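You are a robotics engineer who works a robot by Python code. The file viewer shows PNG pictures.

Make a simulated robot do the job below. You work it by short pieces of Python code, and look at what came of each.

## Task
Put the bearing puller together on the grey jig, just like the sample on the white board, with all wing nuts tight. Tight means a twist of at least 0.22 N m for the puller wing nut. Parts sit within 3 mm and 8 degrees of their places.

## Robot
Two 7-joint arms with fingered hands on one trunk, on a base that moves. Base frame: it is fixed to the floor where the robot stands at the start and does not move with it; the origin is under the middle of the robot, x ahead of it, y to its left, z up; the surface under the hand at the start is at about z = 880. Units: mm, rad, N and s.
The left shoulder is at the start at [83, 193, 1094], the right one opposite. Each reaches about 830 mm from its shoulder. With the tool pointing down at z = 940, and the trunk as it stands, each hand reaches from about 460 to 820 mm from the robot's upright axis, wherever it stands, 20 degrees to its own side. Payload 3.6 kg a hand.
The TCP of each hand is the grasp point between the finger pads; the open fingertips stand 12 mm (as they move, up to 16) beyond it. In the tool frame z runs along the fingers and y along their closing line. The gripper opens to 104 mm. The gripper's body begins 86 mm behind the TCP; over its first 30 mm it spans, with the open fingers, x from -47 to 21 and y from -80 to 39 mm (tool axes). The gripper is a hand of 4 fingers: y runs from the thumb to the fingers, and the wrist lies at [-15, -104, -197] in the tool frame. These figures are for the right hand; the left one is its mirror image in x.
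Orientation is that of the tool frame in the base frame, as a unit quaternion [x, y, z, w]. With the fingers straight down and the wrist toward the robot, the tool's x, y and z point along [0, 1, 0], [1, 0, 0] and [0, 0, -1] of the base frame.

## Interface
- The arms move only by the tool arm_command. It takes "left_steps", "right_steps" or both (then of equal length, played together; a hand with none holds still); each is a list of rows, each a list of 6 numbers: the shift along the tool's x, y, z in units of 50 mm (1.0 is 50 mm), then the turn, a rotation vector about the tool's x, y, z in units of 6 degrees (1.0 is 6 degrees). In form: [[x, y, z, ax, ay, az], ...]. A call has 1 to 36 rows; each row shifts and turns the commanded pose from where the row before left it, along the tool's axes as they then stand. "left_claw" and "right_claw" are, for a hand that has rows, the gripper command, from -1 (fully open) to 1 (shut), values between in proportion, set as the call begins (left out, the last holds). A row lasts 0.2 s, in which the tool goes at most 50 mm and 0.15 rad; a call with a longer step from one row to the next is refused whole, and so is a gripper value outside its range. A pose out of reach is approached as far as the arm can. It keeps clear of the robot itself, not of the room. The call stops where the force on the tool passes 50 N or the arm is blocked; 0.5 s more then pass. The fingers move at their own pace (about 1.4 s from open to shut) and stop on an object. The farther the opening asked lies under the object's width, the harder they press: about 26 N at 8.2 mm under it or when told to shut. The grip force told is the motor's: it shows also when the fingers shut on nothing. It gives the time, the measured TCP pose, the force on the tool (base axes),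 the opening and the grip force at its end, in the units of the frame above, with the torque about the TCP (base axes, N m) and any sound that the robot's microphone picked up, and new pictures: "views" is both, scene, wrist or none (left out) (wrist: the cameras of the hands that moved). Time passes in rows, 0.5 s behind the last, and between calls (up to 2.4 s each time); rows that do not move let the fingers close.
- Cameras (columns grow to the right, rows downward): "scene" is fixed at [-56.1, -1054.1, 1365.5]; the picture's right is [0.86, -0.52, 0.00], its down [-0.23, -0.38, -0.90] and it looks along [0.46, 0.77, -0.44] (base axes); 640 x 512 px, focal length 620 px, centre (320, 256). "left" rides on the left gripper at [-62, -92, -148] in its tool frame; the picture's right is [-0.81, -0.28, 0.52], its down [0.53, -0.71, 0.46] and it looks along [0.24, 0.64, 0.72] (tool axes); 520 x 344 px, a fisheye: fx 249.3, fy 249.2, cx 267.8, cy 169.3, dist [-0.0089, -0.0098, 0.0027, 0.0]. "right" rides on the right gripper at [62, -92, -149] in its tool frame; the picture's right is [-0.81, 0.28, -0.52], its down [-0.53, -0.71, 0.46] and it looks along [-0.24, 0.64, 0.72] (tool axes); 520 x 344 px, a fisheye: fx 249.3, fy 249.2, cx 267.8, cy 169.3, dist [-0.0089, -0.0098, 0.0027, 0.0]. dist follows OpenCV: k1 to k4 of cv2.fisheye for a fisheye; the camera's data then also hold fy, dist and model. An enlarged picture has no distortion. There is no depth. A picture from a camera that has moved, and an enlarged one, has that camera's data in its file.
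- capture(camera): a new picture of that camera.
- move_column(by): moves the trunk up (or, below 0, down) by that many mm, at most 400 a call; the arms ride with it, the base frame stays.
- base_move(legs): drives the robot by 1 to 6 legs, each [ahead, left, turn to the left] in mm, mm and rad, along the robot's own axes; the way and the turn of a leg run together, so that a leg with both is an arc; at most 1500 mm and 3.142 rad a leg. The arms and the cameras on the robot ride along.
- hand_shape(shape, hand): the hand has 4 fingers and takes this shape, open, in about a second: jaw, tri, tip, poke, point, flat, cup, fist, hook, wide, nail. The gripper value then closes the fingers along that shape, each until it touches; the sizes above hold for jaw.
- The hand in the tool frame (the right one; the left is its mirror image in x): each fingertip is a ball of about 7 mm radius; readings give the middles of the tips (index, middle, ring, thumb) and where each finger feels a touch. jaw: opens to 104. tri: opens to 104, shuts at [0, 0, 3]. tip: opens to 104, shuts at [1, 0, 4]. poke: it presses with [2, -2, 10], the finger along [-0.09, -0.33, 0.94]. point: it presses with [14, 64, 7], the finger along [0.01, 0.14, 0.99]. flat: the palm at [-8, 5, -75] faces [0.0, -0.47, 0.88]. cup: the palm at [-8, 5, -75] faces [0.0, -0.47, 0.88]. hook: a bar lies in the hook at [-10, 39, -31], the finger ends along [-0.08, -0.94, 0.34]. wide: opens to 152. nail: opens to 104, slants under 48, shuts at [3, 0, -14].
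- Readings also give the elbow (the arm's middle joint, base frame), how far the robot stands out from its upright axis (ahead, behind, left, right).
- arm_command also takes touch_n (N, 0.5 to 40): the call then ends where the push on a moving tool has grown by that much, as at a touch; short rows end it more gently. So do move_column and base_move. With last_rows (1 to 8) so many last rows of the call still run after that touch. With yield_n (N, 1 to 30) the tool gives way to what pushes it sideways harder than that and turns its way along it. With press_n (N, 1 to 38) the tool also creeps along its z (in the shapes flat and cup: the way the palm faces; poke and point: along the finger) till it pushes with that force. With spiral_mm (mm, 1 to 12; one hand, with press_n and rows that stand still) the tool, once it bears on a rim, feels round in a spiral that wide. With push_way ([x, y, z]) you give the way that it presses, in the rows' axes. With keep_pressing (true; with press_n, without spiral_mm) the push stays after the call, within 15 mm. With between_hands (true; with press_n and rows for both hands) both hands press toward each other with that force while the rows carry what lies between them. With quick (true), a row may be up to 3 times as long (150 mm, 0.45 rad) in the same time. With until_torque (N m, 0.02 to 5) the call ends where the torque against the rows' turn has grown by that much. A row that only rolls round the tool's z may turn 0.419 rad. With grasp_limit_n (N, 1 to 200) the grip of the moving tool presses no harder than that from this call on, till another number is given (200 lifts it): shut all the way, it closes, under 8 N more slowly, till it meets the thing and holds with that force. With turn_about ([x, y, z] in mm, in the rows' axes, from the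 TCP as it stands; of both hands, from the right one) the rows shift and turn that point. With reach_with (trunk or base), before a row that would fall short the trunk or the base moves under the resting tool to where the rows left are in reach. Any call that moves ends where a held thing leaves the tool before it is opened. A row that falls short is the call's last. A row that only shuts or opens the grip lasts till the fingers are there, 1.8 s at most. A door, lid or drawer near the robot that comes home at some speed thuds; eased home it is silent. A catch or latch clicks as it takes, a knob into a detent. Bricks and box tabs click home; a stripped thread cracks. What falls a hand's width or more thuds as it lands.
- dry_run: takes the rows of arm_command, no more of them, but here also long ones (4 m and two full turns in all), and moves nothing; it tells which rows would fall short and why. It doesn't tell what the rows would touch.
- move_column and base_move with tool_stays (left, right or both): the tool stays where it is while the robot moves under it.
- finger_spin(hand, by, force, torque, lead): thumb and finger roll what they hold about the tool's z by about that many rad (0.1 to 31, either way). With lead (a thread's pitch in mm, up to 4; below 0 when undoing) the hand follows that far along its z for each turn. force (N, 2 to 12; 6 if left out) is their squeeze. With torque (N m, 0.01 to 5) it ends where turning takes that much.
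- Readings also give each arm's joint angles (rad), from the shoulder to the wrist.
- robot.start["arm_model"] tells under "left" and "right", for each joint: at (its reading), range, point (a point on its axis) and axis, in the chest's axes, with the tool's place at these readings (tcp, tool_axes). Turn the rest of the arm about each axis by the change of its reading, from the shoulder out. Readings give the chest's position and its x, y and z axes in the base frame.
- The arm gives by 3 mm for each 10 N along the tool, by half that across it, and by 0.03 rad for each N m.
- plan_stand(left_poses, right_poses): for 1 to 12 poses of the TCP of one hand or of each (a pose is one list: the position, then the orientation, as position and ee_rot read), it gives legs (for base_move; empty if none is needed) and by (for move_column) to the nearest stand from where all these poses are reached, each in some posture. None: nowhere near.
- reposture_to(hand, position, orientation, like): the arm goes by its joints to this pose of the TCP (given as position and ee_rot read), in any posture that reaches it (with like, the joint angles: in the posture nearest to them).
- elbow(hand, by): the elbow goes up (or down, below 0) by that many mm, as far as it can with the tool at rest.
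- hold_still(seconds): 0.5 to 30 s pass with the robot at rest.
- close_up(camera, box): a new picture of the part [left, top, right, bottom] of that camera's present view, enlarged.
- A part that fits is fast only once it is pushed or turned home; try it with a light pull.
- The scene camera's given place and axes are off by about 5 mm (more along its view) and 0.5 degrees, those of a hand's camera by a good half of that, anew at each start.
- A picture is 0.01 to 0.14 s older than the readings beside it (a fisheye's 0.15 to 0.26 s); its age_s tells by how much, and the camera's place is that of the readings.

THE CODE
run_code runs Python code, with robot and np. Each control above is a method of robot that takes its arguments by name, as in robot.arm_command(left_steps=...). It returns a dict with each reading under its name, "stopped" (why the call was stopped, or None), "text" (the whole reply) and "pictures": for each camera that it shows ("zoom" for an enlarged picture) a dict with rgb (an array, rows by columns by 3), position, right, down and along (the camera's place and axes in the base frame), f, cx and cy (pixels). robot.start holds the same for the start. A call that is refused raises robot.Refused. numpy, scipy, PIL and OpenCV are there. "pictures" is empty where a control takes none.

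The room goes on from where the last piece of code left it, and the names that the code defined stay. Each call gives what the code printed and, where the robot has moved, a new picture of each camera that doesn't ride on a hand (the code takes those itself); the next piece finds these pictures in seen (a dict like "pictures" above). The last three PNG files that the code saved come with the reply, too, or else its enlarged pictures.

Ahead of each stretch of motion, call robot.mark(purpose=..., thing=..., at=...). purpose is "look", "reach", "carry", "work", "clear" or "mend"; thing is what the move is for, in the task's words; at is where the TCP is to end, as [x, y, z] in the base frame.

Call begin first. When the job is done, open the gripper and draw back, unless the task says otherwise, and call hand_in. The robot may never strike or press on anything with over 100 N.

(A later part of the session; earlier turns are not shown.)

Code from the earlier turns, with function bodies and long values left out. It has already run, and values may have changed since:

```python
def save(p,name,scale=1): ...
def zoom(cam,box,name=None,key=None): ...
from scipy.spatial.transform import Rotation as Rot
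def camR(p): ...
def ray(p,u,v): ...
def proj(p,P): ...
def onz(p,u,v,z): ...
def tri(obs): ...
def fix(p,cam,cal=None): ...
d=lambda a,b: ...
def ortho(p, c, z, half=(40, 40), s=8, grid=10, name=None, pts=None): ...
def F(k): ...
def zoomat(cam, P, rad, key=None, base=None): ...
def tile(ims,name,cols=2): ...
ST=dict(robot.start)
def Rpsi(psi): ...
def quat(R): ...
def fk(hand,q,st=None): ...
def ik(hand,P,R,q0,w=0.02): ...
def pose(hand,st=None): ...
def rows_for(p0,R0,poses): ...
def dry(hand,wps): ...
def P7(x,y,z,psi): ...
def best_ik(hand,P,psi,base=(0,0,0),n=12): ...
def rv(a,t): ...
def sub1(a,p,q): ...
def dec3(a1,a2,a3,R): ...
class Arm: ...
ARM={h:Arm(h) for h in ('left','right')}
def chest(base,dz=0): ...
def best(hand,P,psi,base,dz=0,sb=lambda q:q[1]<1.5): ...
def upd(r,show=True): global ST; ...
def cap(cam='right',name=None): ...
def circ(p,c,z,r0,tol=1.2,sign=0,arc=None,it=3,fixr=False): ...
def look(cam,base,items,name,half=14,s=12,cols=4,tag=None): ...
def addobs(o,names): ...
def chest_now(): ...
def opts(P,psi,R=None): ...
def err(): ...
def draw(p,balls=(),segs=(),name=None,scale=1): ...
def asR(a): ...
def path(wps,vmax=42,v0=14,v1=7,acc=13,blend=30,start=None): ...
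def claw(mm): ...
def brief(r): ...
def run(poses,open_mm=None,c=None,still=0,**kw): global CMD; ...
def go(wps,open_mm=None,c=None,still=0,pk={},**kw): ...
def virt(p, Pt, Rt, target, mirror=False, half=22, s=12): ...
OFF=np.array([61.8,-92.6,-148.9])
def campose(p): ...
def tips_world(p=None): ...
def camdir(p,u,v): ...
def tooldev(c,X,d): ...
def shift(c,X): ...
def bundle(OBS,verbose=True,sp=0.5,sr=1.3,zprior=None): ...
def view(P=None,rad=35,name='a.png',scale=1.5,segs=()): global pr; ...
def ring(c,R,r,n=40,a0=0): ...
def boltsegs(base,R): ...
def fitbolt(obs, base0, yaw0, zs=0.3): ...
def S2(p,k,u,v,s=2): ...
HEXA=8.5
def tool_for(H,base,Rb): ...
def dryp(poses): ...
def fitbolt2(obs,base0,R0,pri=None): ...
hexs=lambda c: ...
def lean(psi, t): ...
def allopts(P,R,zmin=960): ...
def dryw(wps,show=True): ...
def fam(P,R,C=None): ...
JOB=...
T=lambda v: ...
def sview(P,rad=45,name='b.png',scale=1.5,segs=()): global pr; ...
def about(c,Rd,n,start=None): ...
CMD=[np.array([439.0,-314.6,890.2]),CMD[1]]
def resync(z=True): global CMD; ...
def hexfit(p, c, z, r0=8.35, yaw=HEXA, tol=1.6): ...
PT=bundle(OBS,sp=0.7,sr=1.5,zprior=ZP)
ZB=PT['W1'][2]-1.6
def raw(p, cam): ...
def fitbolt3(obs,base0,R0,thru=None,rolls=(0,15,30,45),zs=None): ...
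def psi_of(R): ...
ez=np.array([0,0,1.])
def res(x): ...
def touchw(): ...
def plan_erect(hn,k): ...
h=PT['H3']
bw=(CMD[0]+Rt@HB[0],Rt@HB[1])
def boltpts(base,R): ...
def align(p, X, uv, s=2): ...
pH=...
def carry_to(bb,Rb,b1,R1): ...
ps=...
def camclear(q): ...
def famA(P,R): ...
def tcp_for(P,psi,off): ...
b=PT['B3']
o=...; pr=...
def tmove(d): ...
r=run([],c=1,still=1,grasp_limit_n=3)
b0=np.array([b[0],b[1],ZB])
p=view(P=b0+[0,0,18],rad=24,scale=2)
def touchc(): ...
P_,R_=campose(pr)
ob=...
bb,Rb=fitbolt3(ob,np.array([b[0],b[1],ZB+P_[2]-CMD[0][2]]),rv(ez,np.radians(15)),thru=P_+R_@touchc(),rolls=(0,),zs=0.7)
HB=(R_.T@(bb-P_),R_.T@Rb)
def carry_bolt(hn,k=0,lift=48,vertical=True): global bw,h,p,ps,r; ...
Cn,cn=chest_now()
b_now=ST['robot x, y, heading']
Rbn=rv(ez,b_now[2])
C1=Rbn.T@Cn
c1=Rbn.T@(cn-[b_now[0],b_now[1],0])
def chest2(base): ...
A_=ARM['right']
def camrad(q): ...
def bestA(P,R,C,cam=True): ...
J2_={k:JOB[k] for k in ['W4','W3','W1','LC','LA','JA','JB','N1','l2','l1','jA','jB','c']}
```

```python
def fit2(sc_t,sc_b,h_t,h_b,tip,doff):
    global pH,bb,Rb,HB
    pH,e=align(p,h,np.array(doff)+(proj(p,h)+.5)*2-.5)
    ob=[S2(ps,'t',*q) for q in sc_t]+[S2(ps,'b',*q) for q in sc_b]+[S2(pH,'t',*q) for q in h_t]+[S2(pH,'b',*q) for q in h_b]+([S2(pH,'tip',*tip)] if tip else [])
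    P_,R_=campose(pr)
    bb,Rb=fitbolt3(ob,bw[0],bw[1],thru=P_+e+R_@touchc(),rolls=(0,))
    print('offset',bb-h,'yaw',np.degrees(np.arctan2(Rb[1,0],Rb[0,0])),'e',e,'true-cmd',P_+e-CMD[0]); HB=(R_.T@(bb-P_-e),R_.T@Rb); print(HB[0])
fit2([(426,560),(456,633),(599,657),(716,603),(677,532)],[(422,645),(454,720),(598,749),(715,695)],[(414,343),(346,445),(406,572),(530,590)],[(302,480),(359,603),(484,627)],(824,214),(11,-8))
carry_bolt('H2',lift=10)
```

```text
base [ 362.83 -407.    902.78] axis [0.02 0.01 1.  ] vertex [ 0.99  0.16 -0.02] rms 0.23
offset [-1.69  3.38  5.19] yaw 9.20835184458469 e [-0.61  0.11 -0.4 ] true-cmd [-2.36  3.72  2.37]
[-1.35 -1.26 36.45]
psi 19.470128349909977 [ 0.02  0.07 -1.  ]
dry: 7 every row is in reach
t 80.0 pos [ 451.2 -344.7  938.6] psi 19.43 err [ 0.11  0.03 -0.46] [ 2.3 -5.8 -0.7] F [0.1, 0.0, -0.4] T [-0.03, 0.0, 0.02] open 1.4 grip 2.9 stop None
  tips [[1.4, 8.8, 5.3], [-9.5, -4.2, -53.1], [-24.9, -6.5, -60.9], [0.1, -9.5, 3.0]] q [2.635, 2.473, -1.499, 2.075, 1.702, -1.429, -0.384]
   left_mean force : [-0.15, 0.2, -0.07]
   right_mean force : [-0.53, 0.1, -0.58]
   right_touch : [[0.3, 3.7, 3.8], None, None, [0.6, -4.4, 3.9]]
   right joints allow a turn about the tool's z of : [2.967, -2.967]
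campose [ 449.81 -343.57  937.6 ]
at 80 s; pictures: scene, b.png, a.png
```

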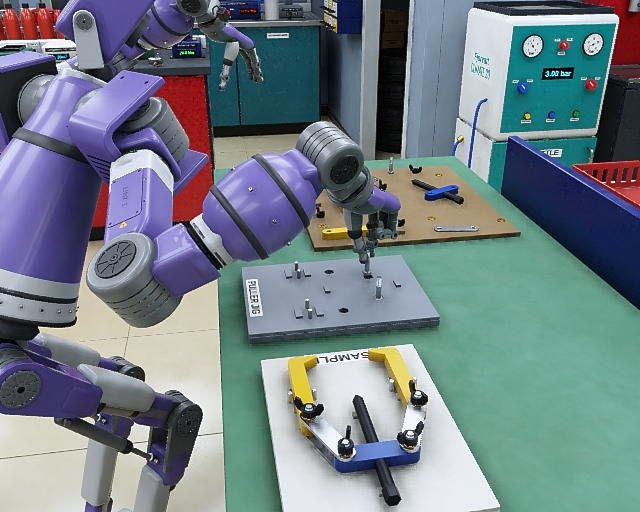

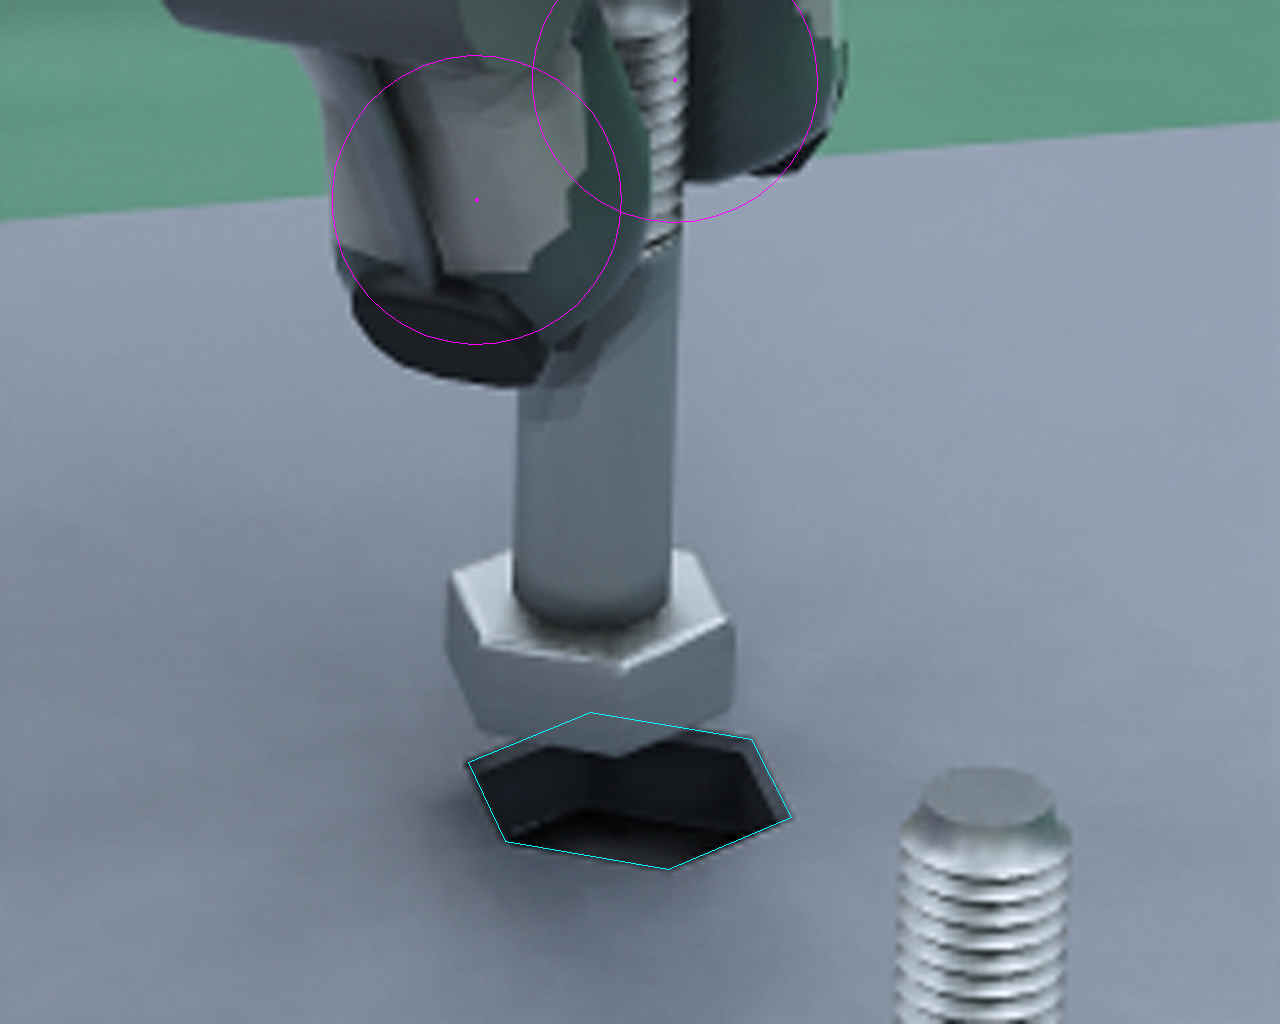

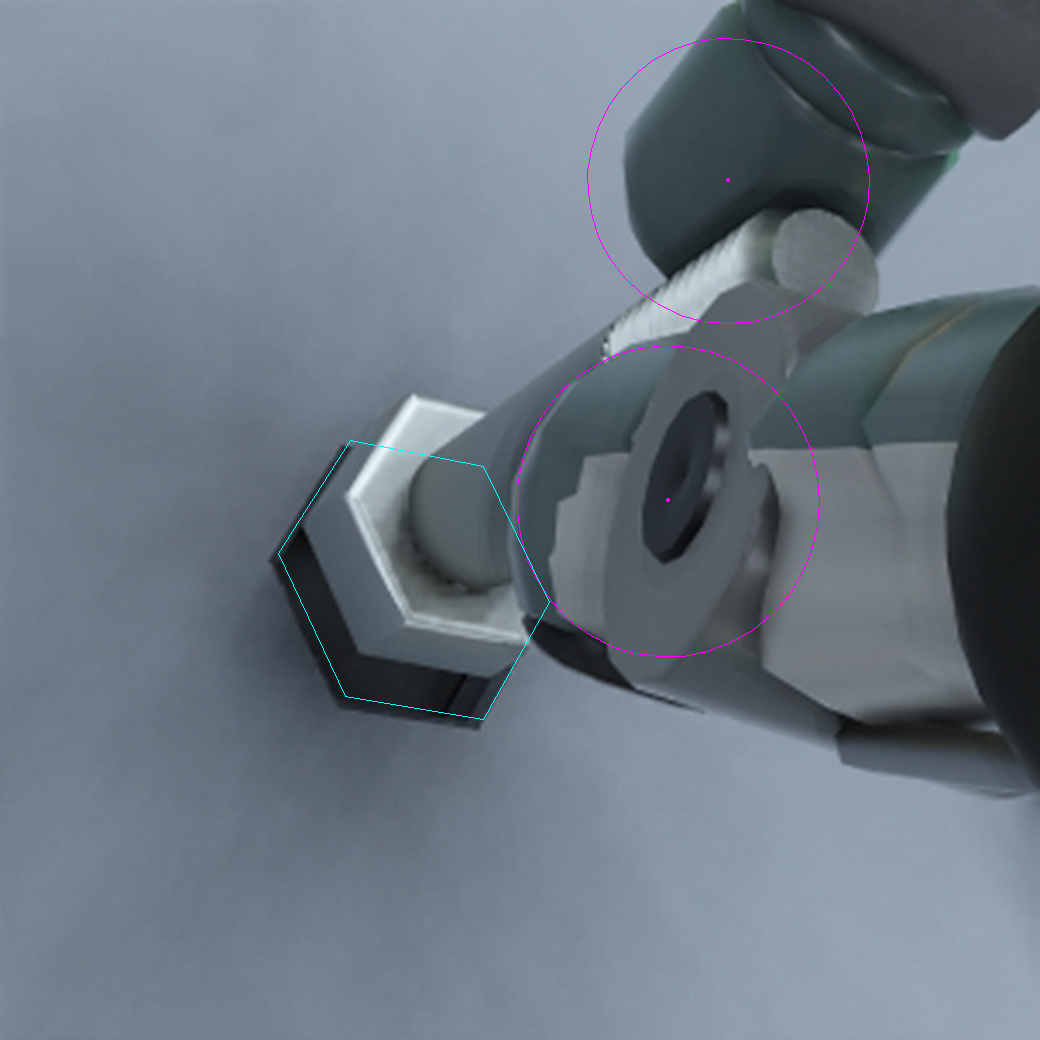

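```python
fit2([(450,571),(483,644),(624,671),(733,617),(691,548)],[(445,651),(479,727),(621,757),(732,708)],[(413,393),(347,496),(407,623),(530,642)],[(303,531),(359,653),(487,678)],(825,264),(-7,8.5))
def insert_bolt(k=0):
    global r,ps,p
    Pt,Rt=carry_to(bb,Rb,h+[0,0,2],rv(ez,np.radians(HEXA+60*k)))
    pp=path([(Pt,Rt)],vmax=10,v0=8,v1=5,acc=4)+[(Pt-[0,0,z],Rt) for z in (0.5,2.5,4.5,6.5,8,9.5)]
    if dryp(pp):
        r=run(pp,touch_n=2)
        if r['stopped']: resync()
        ps=sview(h+[0,0,12],24,scale=1.2,segs=hexs(h)); print('went down',Pt[2]-CMD[0][2])
insert_bolt()
```

```text
base [ 450.77 -343.49  903.28] axis [-0.01 -0.01  1.  ] vertex [0.99 0.15 0.01] rms 0.17
offset [-1.62  1.48  5.69] yaw 8.558881593462527 e [0.49 0.05 0.32] true-cmd [-0.8   1.22 -1.14]
[-0.82 -1.98 34.58]
dry: 7 every row is in reach
t 81.6 pos [ 452.  -345.5  932.2] psi 19.61 err [-0.99  0.48  6.32] [ 0.6 -7.8  3.1] F [-0.4, 0.5, -0.2] T [0.01, -0.02, 0.02] open 1.1 grip 3.1 stop stopped in row 6 (right hand): the force on the tool changed by as much as was asked; the commanded pose now lies on the row's line, as far along as the tool got
  tips [[0.2, 8.4, 3.4], [-9.5, -4.2, -53.1], [-24.9, -6.5, -60.9], [0.6, -8.9, 3.4]] q [2.632, 2.475, -1.518, 2.07, 1.688, -1.415, -0.394]
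   right_touch : [[1.4, 3.5, 4.6], None, None, [0.8, -4.3, 4.0]]
   right joints allow a turn about the tool's z of : [2.967, -2.967]
   stopped in row 6 (right hand) : the force on the tool changed by as much as was asked; the commanded pose now lies on the row's line, as far along as the tool got
campose [ 452.44 -345.54  932.28]
went down 3.1805138794952654
at 82 s; pictures: scene, b.png
```

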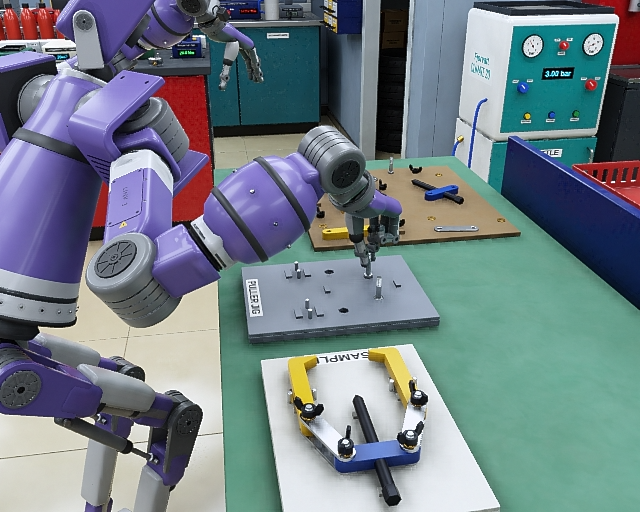

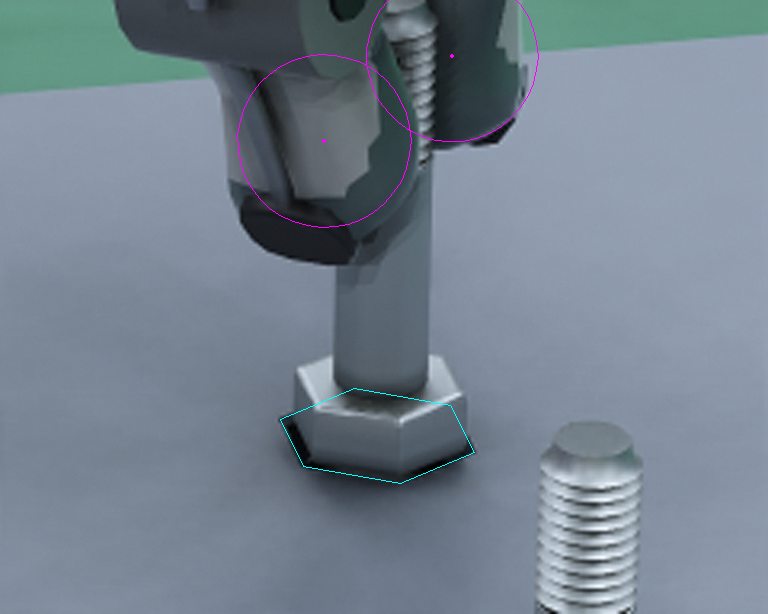

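```python
ps=sview(h+[0,0,5],14,scale=2,segs=hexs(h))
p=view(P=h+[0,0,8],rad=20,scale=2,segs=hexs(h))
```

```text
campose [ 452.44 -345.54  932.28]
at 82 s; pictures: b.png, a.png
```

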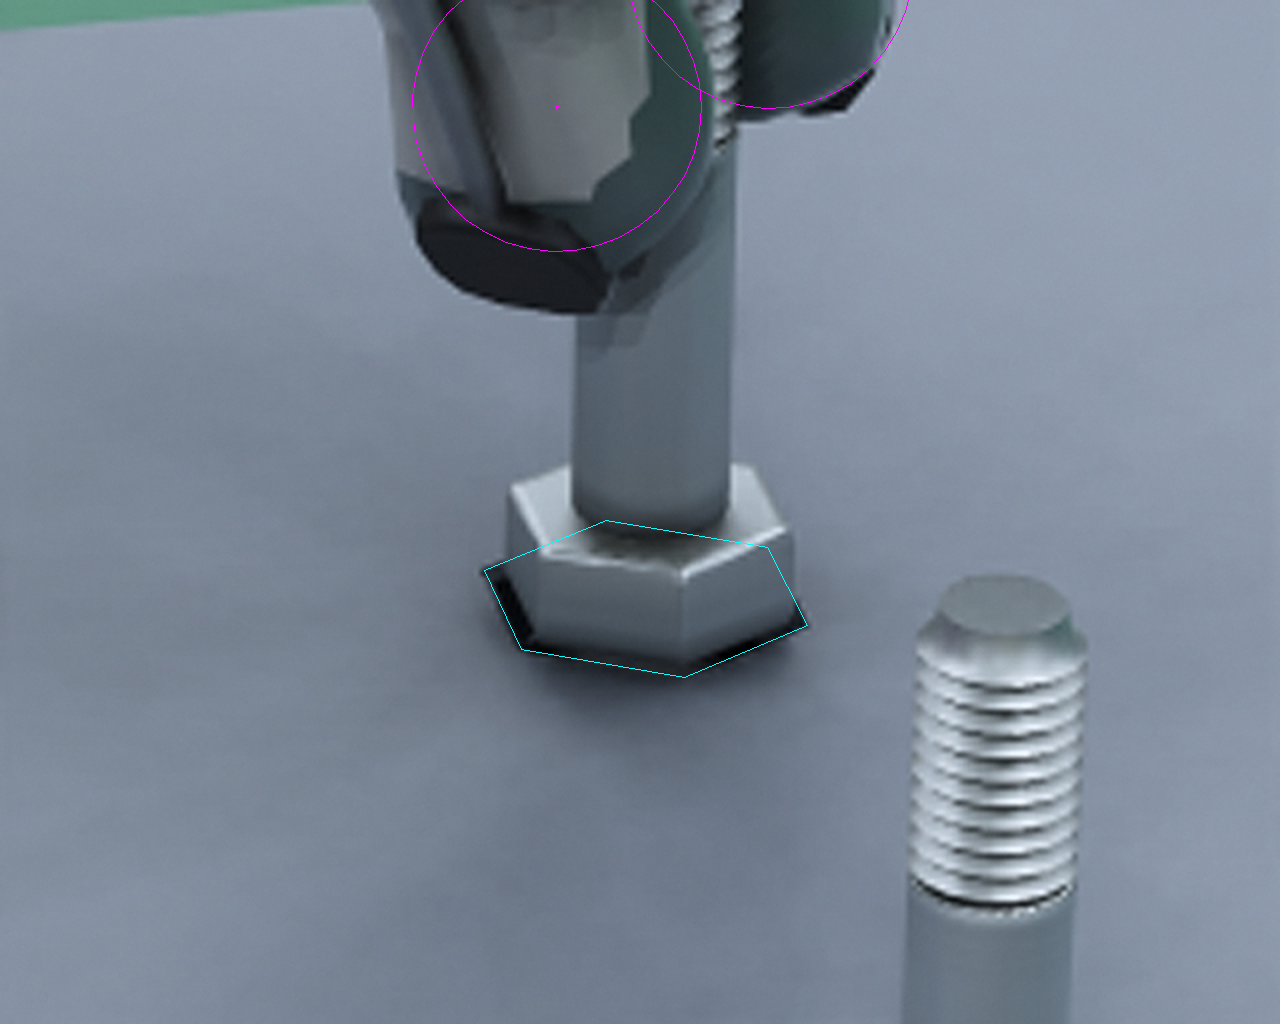

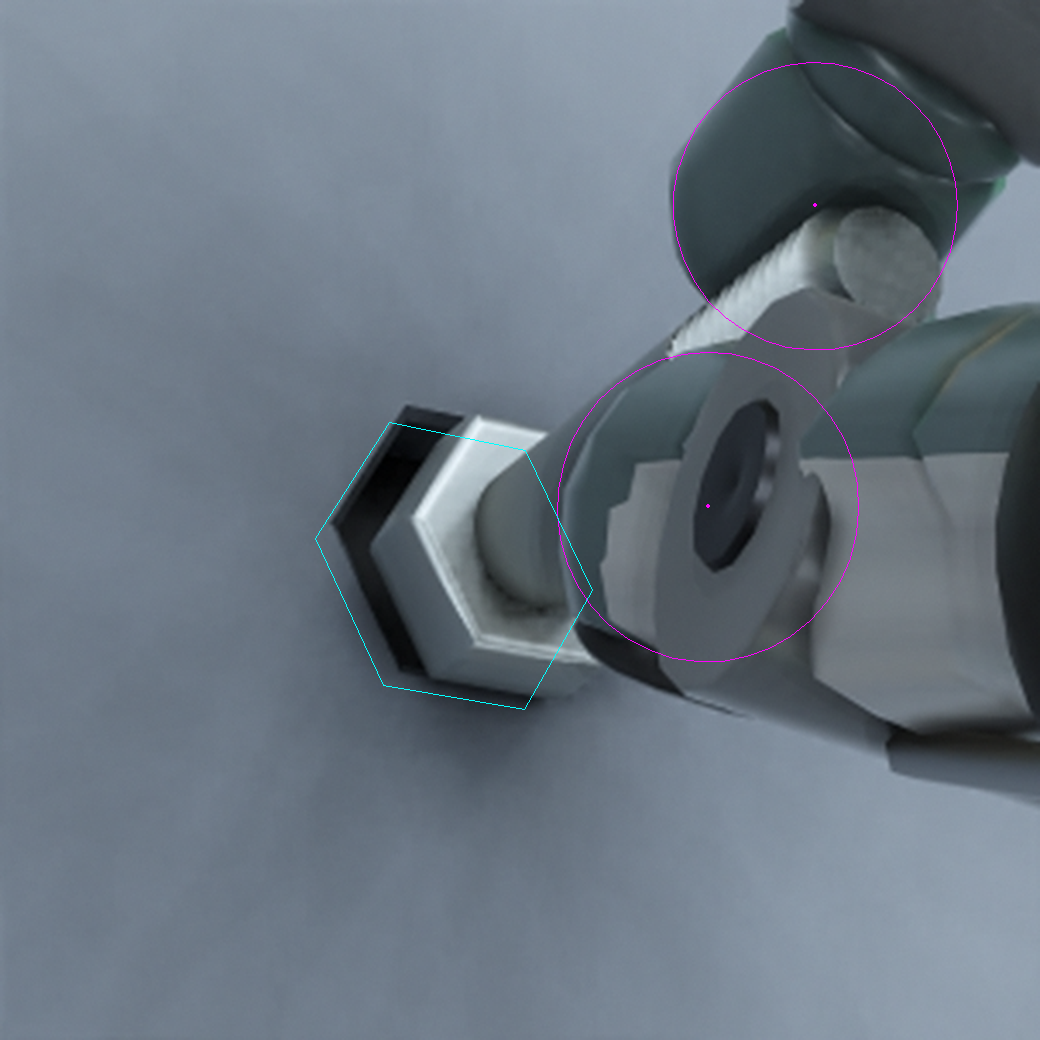

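```python
bw=(h+[0,0,0.],rv(ez,np.radians(HEXA)))
fit2([(511,486),(543,556),(685,576),(793,526),(750,464)],[(505,565),(538,640),(682,662),(792,612)],[(477,416),(413,518),(476,644),(598,660)],[(369,549),(428,679),(553,702)],(887,262),(15.5,-16.5))
draw(pH,segs=boltsegs(bb,Rb)+hexs(h),name='a.png',scale=1.5)
```

```text
base [ 451.51 -346.48  898.56] axis [0.   0.03 1.  ] vertex [ 0.99  0.15 -0.01] rms 0.19
offset [-0.89 -1.51  0.97] yaw 8.617293101236493 e [-0.98 -0.04 -0.65] true-cmd [-1.53  0.41 -0.57]
[-1.28 -2.42 32.97]
at 82 s; pictures: a.png
```

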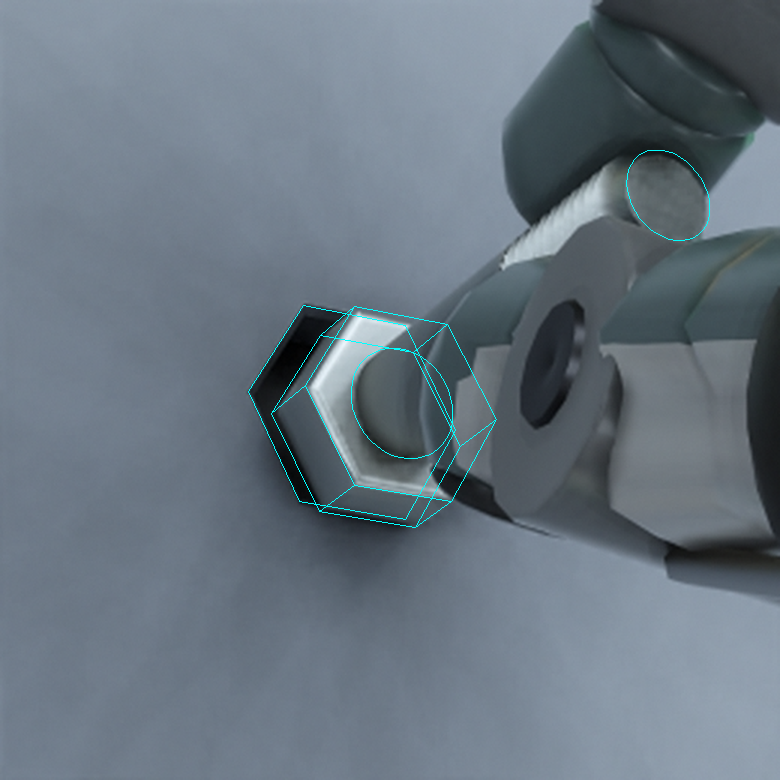

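```python
c0=CMD[0].copy(); dd=np.array([0.9,1.5,0])
r=run([(c0+dd+[0,0,z],CMD[1]) for z in (0.3,0,-2,-4,-6,-7.5,-9)],touch_n=2)
if r['stopped']: resync()
print('went down',c0[2]-CMD[0][2]); ps=sview(h+[0,0,12],24,scale=1.2,segs=hexs(h)); p=view(P=h+[0,0,8],rad=20,scale=1.5)
```

```text
t 83.6 pos [ 453.8 -344.5  925.3] psi 19.45 err [-0.09 -0.02  2.1 ] [-0.5 -9.4  0.2] F [-0.2, -0.3, 0.4] T [0.01, -0.03, 0.0] open 1.1 grip 2.9 stop stopped in row 7 (right hand): the force on the tool changed by as much as was asked; the commanded pose now lies on the row's line, as far along as the tool got
  tips [[0.2, 8.4, 3.4], [-9.5, -4.2, -53.1], [-24.9, -6.5, -60.9], [0.6, -8.9, 3.4]] q [2.632, 2.482, -1.539, 2.077, 1.679, -1.396, -0.398]
   right_touch : [[1.4, 4.3, 3.4], None, None, [0.2, -3.9, 3.9]]
   right joints allow a turn about the tool's z of : [2.967, -2.967]
   stopped in row 7 (right hand) : the force on the tool changed by as much as was asked; the commanded pose now lies on the row's line, as far along as the tool got
went down 6.900000000000091
campose [ 453.43 -342.85  925.15]
at 84 s; pictures: scene, b.png, a.png
```

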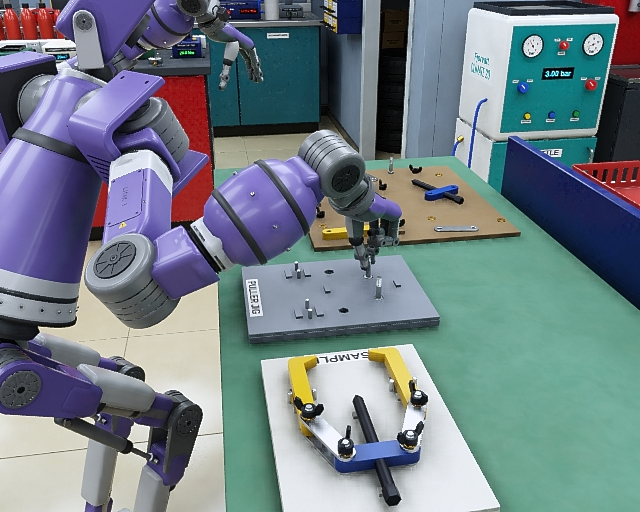

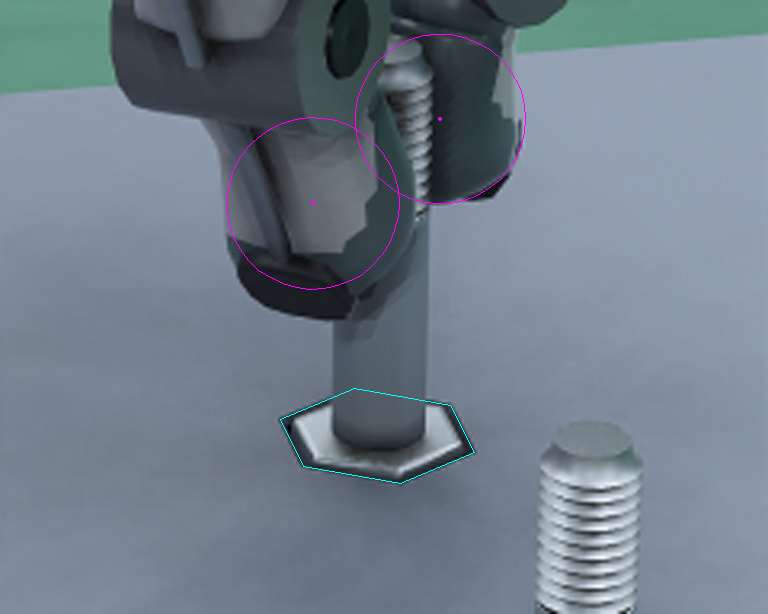

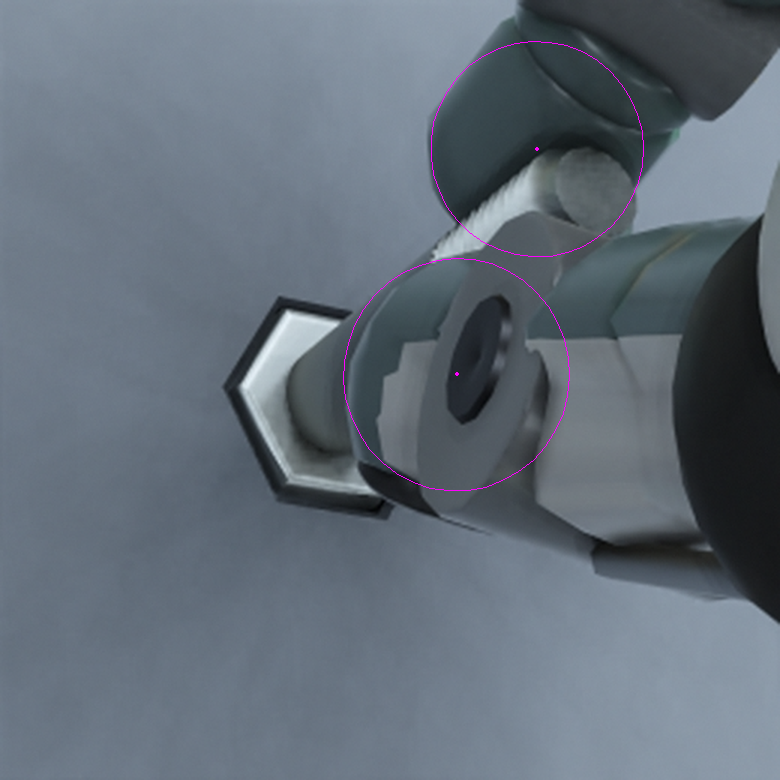

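```python
robot.mark(purpose='clear',thing='bolt',at=(CMD[0]+[0,0,45]).tolist())
r=run([],open_mm=28,still=1)
r=go([(CMD[0]+[0,0,48],25)])
robot.mark(purpose='reach',thing='bolt',at=[628,54,925])
r=upd(robot.base_move(legs=[[55,61,-0.317]]))
def reinit():
    global CMD,pr
    pr=cap('right'); P1,R1=pose('right'); P2,R2=campose(pr); CMD=[(P1+P2)/2,Rot.from_matrix([R1,R2]).mean().as_matrix()]; print('reinit',P1,P2,psi_of(CMD[1]),CMD[1][2])
reinit()
```

```text
t 85.2 pos [ 454.  -344.5  925.1] psi 19.45 err [ 0.11 -0.02 -0.2 ] [-0.5 -9.4  0.2] F [0.1, -0.1, -0.6] T [0.04, 0.0, -0.02] open 26.5 grip 0.0 stop None
  tips [[-0.9, 21.1, 3.7], [-9.7, -2.9, -48.3], [-24.8, -7.4, -55.5], [-0.3, -21.9, 2.7]] q [2.632, 2.482, -1.539, 2.077, 1.679, -1.396, -0.398]
   left_mean force : [-0.12, 0.12, 0.0]
   right_mean force : [-0.01, -0.08, 0.21]
   right joints allow a turn about the tool's z of : [2.967, -2.967]
t 86.4 pos [ 452.5 -345.1  975. ] psi 25.00 err [-1.39 -0.62  1.7 ] [-0.  -0.   0.1] F [0.2, -0.6, -0.5] T [-0.05, -0.01, -0.01] open 26.5 grip 0.1 stop None
  tips [[-0.9, 21.1, 3.7], [-9.5, -3.7, -46.1], [-24.8, -7.4, -55.5], [-0.3, -21.9, 2.7]] q [2.566, 2.356, -1.384, 2.014, 1.773, -1.545, -0.4]
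   right joints allow a turn about the tool's z of : [3.84, -2.793]
t: 88.2
left_position: [641.4, 237.5, 1080.4]
left_ee_rot: [0.694, 0.72, 0.0, 0.001]
left_force: [0.0, -0.4, 0.2]
left_ft_torque: [0.02, 0.04, -0.03]
left_opening: 103.6
left_finger_force: 0.0
left_shape: jaw
left_fingertips: [[-5.9, 58.1, 3.7], [10.8, 58.6, 4.2], [27.9, 59.5, -0.1], [-0.4, -59.5, 2.3]]
left_joint angles: [2.227, 0.518, -1.063, 1.855, -1.998, 1.878, -1.997]
left_elbow: [461.9, 487.5, 1134.2]
right_position: [344.3, -372.4, 974.8]
right_ee_rot: [0.663, 0.749, 0.0, 0.0]
right_force: [-0.7, -0.8, 0.6]
right_ft_torque: [-0.02, -0.02, -0.01]
right_opening: 26.5
right_finger_force: 0.0
right_shape: tip
right_fingertips: [[-0.9, 21.1, 3.7], [-9.5, -3.7, -46.1], [-24.8, -7.4, -55.5], [-0.3, -21.9, 2.7]]
right_joint angles: [2.564, 2.354, -1.384, 2.014, 1.773, -1.545, -0.398]
right_elbow: [21.9, -289.1, 1022.0]
trunk travel left (down, up): [-328.0, 208.0]
robot x, y, heading: [110.8, 147.5, 0.037]
stands out: [610.0, 279.0, 396.0, 602.0]
chest position: [176.3, 152.9, 1107.1]
chest axes: [[0.8396, 0.0304, -0.5424], [-0.0363, 0.9993, -0.0002], [0.5421, 0.0199, 0.8401]]
reinit [ 344.3 -372.4  974.8] [ 345.07 -372.19  975.17] 6.914158883058256 [ 0.  0. -1.]
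at 88 s; pictures: scene
```

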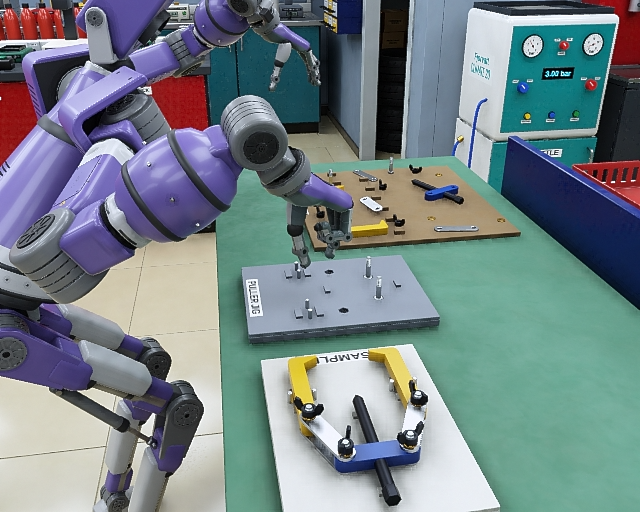

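```python
def approach_bolt(n,psi,via=None,tag='v'):
    global r,b,pr,o,BT
    b=PT[n]; Ph=tcp_for(b,psi,(0.8,-0.8,15))
    pp=path((via or [])+[((Ph[0],Ph[1],975),psi),(Ph,psi)],vmax=44)
    if not dryp(pp): return
    robot.mark(purpose='reach',thing='bolt',at=(Ph-[0,0,21]).tolist())
    r=run(pp,still=2,open_mm=26)
    pr=cap('right'); o=look('right',pr,{n:(PT[n],3)},'b.png',half=11,s=12,tag=tag,cols=1)
    P_,R_=campose(pr); BT=R_.T@(o[n][0][:3]-P_); print('bolt in tool',BT,P_,CMD[0])
approach_bolt('B4',32,tag='v6')
```

```text
dry: 16 every row is in reach
t 91.8 pos [629.2  55.1 944.8] psi 32.10 err [-0.14  1.39 -1.63] [1.2 6.2 1.8] F [0.3, 0.2, 0.5] T [-0.01, 0.0, -0.01] open 25.0 grip 0.2 stop None
  tips [[-0.6, 19.4, 3.7], [-9.5, -3.7, -46.1], [-24.8, -7.4, -55.5], [-0.1, -21.5, 3.1]] q [2.368, 0.937, -1.677, 2.08, 1.318, -1.058, 0.717]
   left_mean force : [0.22, -0.13, -0.36]
   right_mean force : [0.52, -0.01, -0.15]
   right joints allow a turn about the tool's z of : [2.793, -3.316]
B4 [628.02  53.49 931.43   2.95] d [-0.22 -0.47] 0.01
bolt in tool [-0.89 -2.23 13.73] [629.49  55.44 945.15] [629.34  53.71 946.43]
at 92 s; pictures: scene, b.png
```

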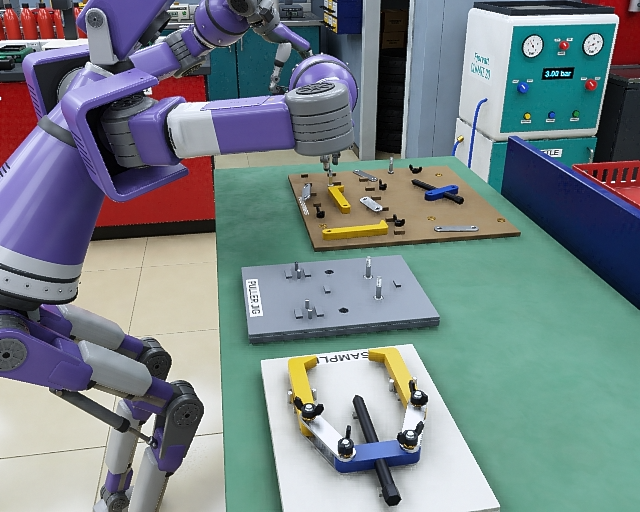

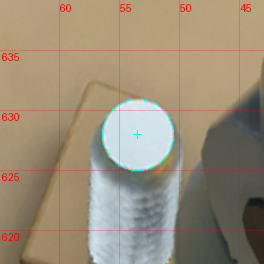

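```python
def nudge_cmd(k=0.5,kr=0.35):
    # pull my record of the commanded pose toward the readings (free air only)
    global CMD
    P1,R1=pose('right'); P2,R2=campose(pr); Rm=Rot.from_matrix([R1,R2]).mean().as_matrix()
    CMD=[CMD[0]+k*((P1+P2)/2-CMD[0]),Rot.from_rotvec(kr*Rot.from_matrix(Rm@CMD[1].T).as_rotvec()).as_matrix()@CMD[1]]
def grasp_bolt():
    global r,p
    nudge_cmd()
    r=go([(tmove((BT[0]-0.8,BT[1]+0.8,BT[2]+6.2)),CMD[1])],pk=dict(vmax=12,v0=8,v1=5,acc=5),open_mm=19)
    r=run([],c=1,still=1,grasp_limit_n=3)
    p=view(P=np.array([b[0],b[1],ZB+18]),rad=24,scale=2)
grasp_bolt()
```

```text
t 92.9 pos [629.7  53.4 926.3] psi 32.10 err [0.7  1.1  0.53] [1.1 4.4 0.7] F [-1.0, 0.1, -0.8] T [0.01, -0.02, -0.02] open 19.3 grip 0.1 stop None
  tips [[0.7, 12.6, 2.4], [-9.4, -3.7, -50.2], [-25.1, -7.2, -57.7], [0.2, -15.9, 2.3]] q [2.328, 0.949, -1.691, 2.093, 1.267, -1.031, 0.73]
   right joints allow a turn about the tool's z of : [2.443, -3.316]
t 94.0 pos [629.9  53.5 926.2] psi 32.10 err [0.9  1.2  0.43] [1.1 4.4 0.7] F [-0.1, 0.1, -0.1] T [0.0, 0.05, 0.02] open 1.0 grip 3.3 stop None
  tips [[1.9, 6.7, 4.9], [-9.4, -3.7, -50.2], [-25.1, -7.2, -57.7], [0.2, -12.9, 3.0]] q [2.328, 0.949, -1.691, 2.093, 1.267, -1.031, 0.73]
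   left_mean force : [-0.08, 0.34, -0.02]
   right_mean force : [0.27, 0.09, 0.36]
   right_touch : [[2.1, 2.3, 4.9], None, None, [2.3, -5.5, 3.8]]
   right joints allow a turn about the tool's z of : [2.443, -3.316]
at 94 s; pictures: scene, a.png
```

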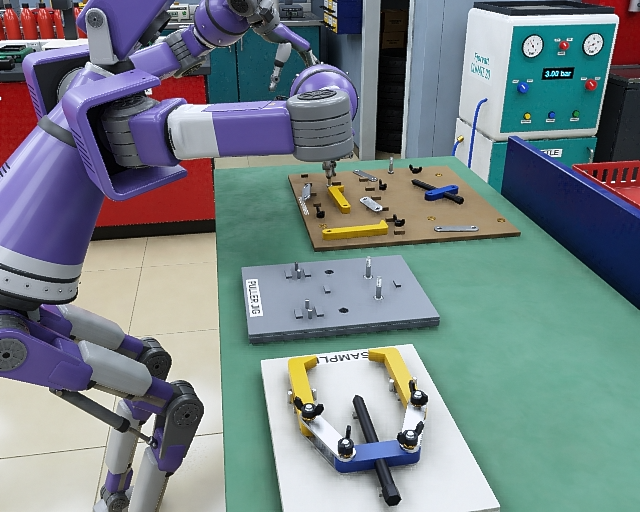

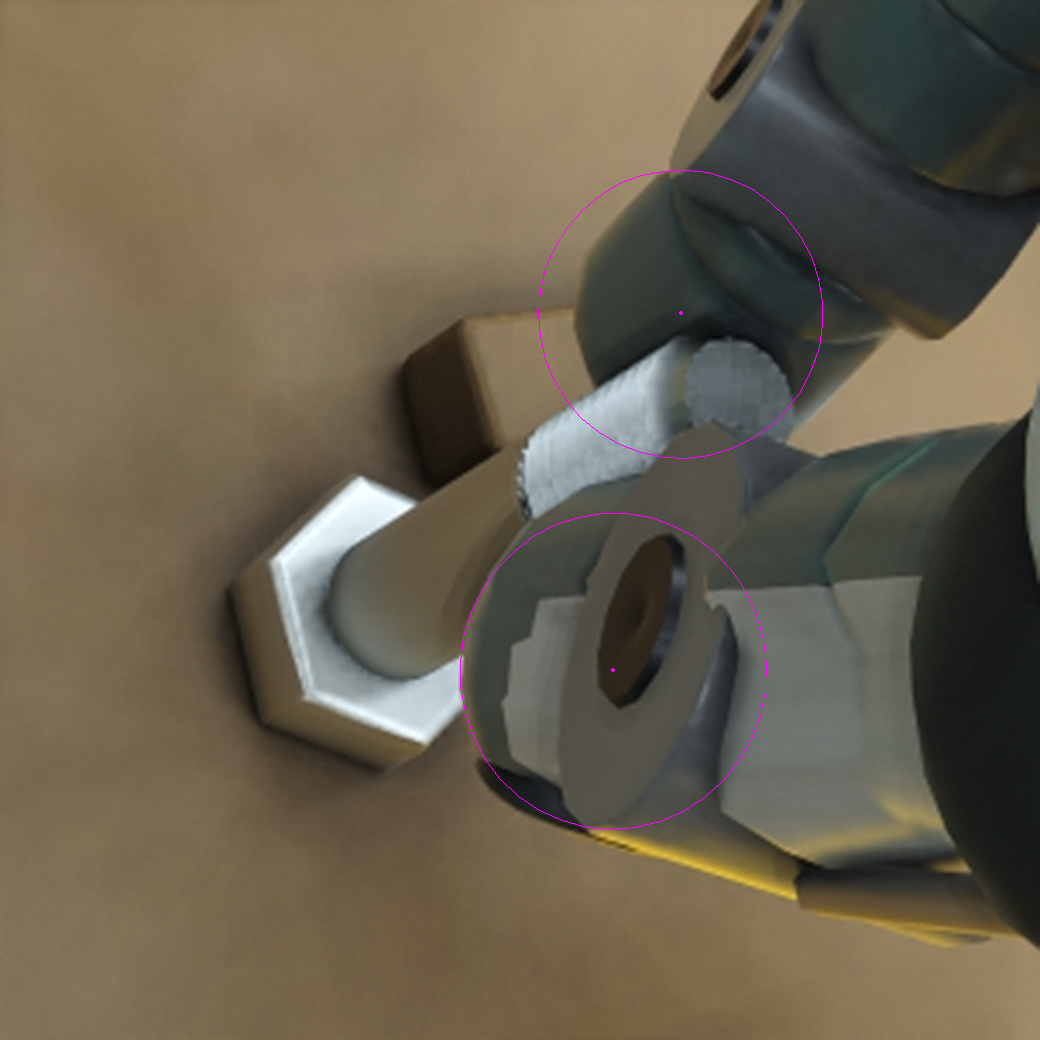

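```python
def fit_pick(t_,b_,tip,yaw):
    global HB,bb,Rb
    P_,R_=campose(pr)
    ob=[S2(p,'t',*q) for q in t_]+[S2(p,'b',*q) for q in b_]+[S2(p,'tip',*tip)]
    bb,Rb=fitbolt3(ob,np.array([b[0],b[1],ZB+P_[2]-CMD[0][2]]),rv(ez,np.radians(yaw)),thru=P_+R_@touchc(),rolls=(0,),zs=0.5)
    HB=(R_.T@(bb-P_),R_.T@Rb); print(HB[0],np.degrees(np.arctan2(Rb[1,0],Rb[0,0])))
fit_pick([(358,474),(270,560),(304,698),(428,745)],[(229,590),(262,722),(383,772)],(739,392),8)
carry_bolt('H4',lift=52)
```

```text
base [625.63  52.92 891.53] axis [0.   0.01 1.  ] vertex [ 0.99  0.17 -0.01] rms 0.06
[ 1.67 -1.91 35.04] 9.873563954075976
psi 30.74812668780968 [ 0.01  0.   -1.  ]
dry: 19 every row is in reach
t 98.1 pos [ 366.9 -410.1  936.7] psi 30.67 err [-0.14  1.07 -0.92] [-2.4 -0.1 -1.4] F [-0.1, 0.0, 0.4] T [0.02, 0.02, 0.04] open 2.8 grip 3.0 stop None
  tips [[0.9, 8.4, 4.9], [-8.5, -3.9, -52.8], [-25.7, -5.8, -61.4], [0.0, -9.8, 2.8]] q [2.557, 2.185, -1.553, 1.66, 1.916, -1.592, -0.955]
   left_mean force : [0.05, -0.03, -0.13]
   right_mean force : [0.27, -0.28, -0.25]
   right_touch : [[2.3, 3.0, 4.5], None, None, [2.4, -4.4, 2.8]]
   right joints allow a turn about the tool's z of : [3.665, -2.094]
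campose [ 366.78 -410.7   936.56]
at 98 s; pictures: scene, b.png, a.png
```

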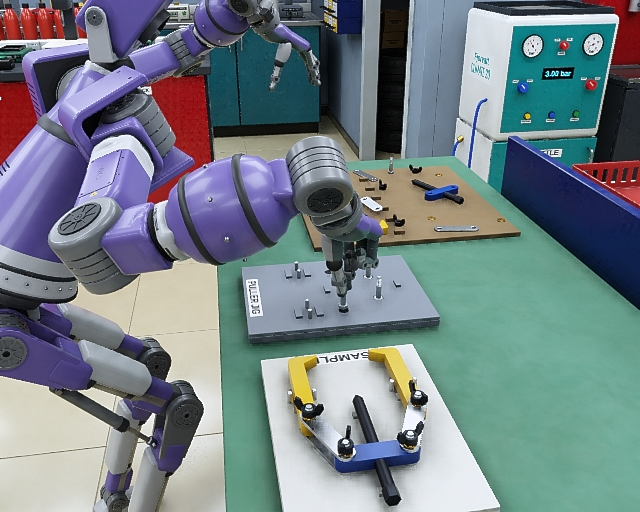

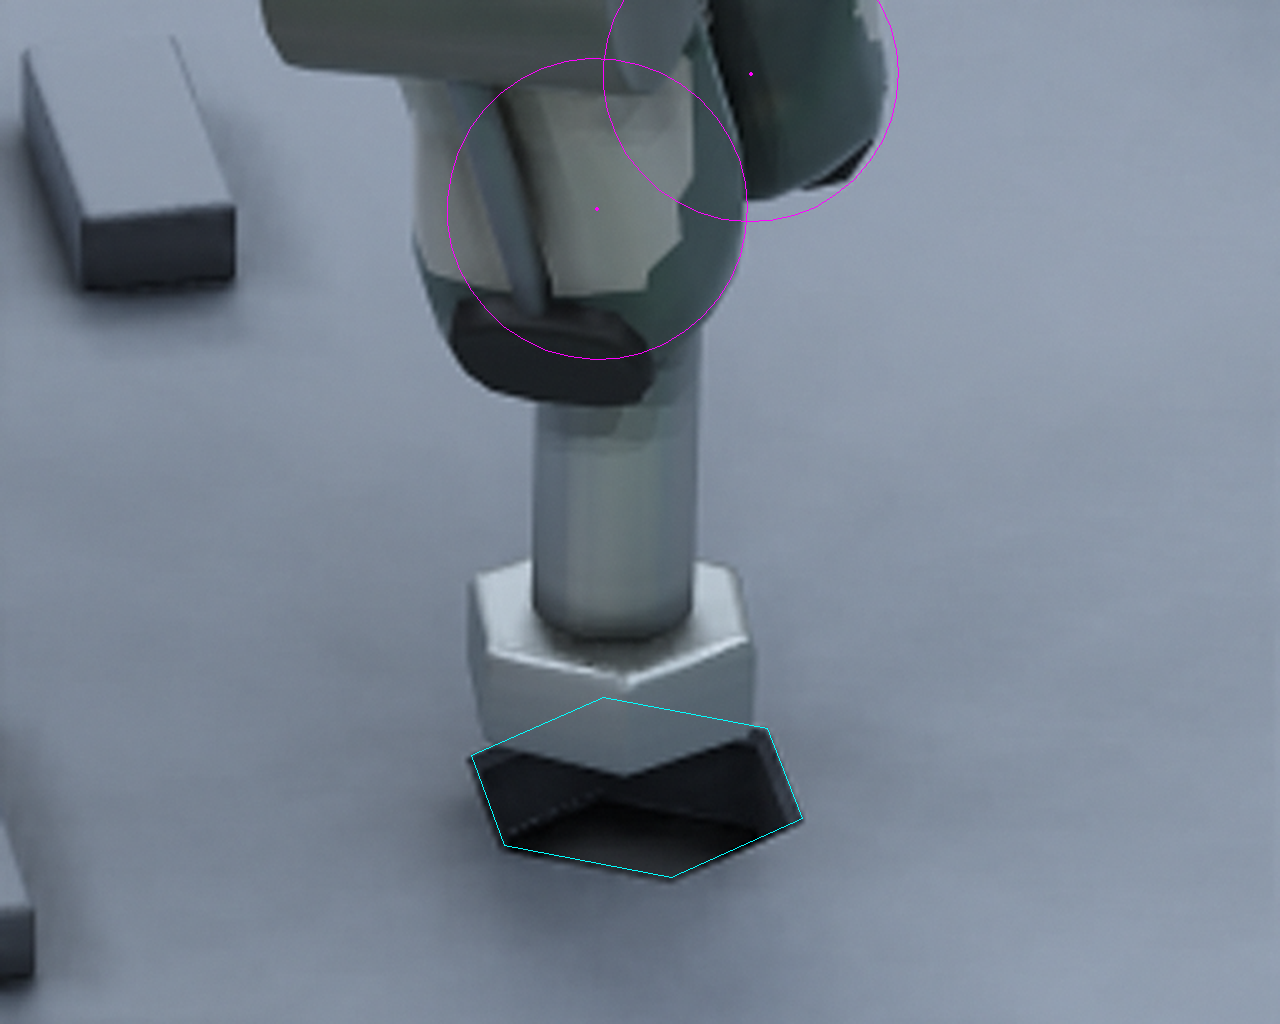

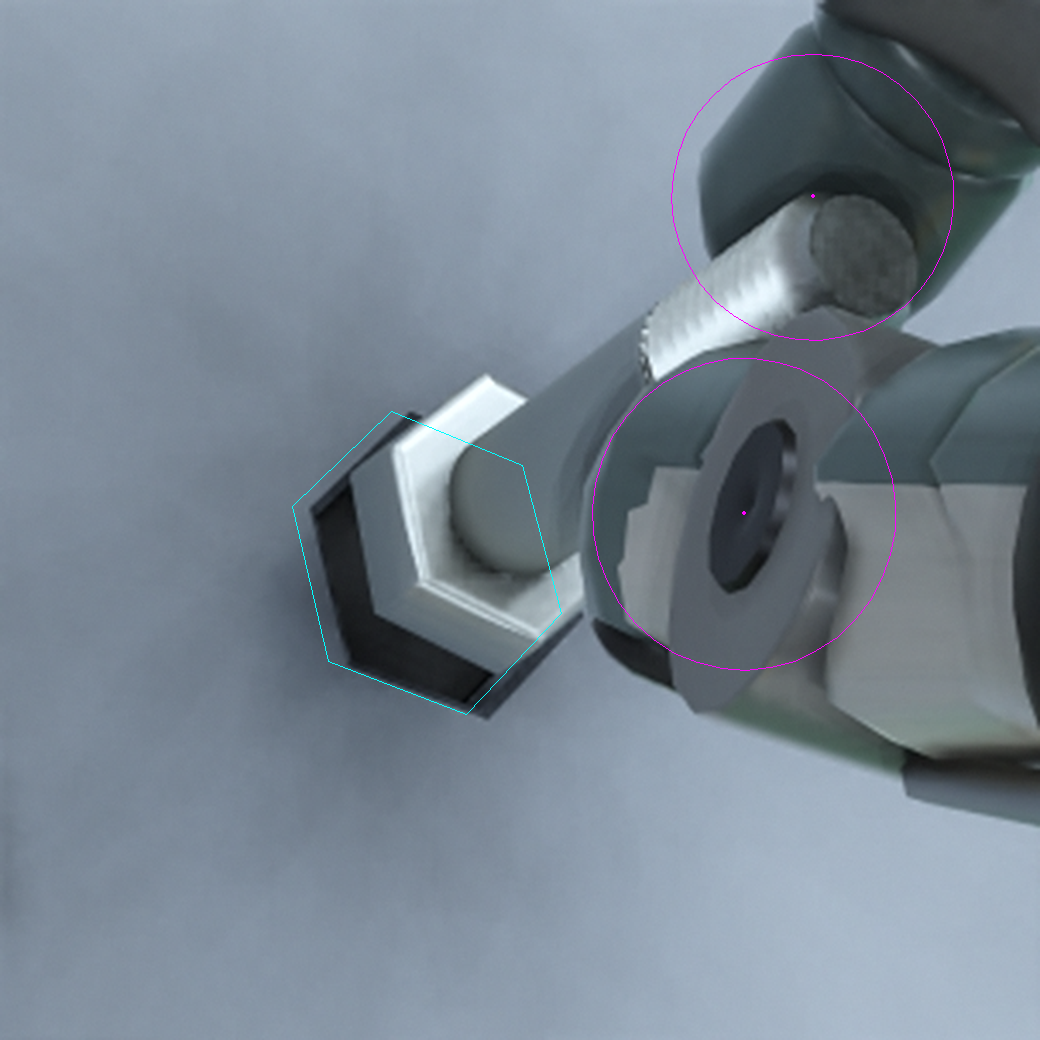

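```python
fit2([(472,577),(489,653),(626,686),(754,639),(736,568)],[(467,660),(484,738),(624,777),(753,728)],[(487,374),(394,446),(419,584),(540,638)],[(350,474),(376,613),(495,674)],(864,256),(19.5,2.5))
insert_bolt(); p=view(P=h+[0,0,8],rad=20,scale=1.5,segs=hexs(h))
```

```text
base [ 363.48 -409.63  902.27] axis [0.03 0.03 1.  ] vertex [ 1.    0.06 -0.03] rms 0.15
offset [-1.04  0.74  4.69] yaw 3.213030234398489 e [-0.67  0.7  -0.43] true-cmd [-0.93  1.17 -1.49]
[ 1.48 -2.18 33.86]
dry: 10 every row is in reach
t 100.3 pos [ 367.2 -413.5  931.8] psi 35.97 err [ 0.01 -0.71  6.34] [ 1.8  1.9 -0.3] F [0.8, 0.7, 0.3] T [0.03, 0.0, -0.02] open 2.7 grip 2.7 stop stopped in row 8 (right hand): the force on the tool changed by as much as was asked; the commanded pose now lies on the row's line, as far along as the tool got
  tips [[0.9, 8.4, 4.9], [-8.5, -3.9, -52.8], [-25.7, -5.8, -61.4], [0.0, -9.8, 2.8]] q [2.571, 2.162, -1.59, 1.58, 1.976, -1.628, -1.077]
   right_touch : [[1.9, 2.7, 3.4], None, None, [2.2, -3.2, 3.0]]
   right joints allow a turn about the tool's z of : [4.538, -2.094]
   stopped in row 8 (right hand) : the force on the tool changed by as much as was asked; the commanded pose now lies on the row's line, as far along as the tool got
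campose [ 366.67 -413.51  931.41]
went down 3.1615919796511207
at 100 s; pictures: scene, b.png, a.png
```

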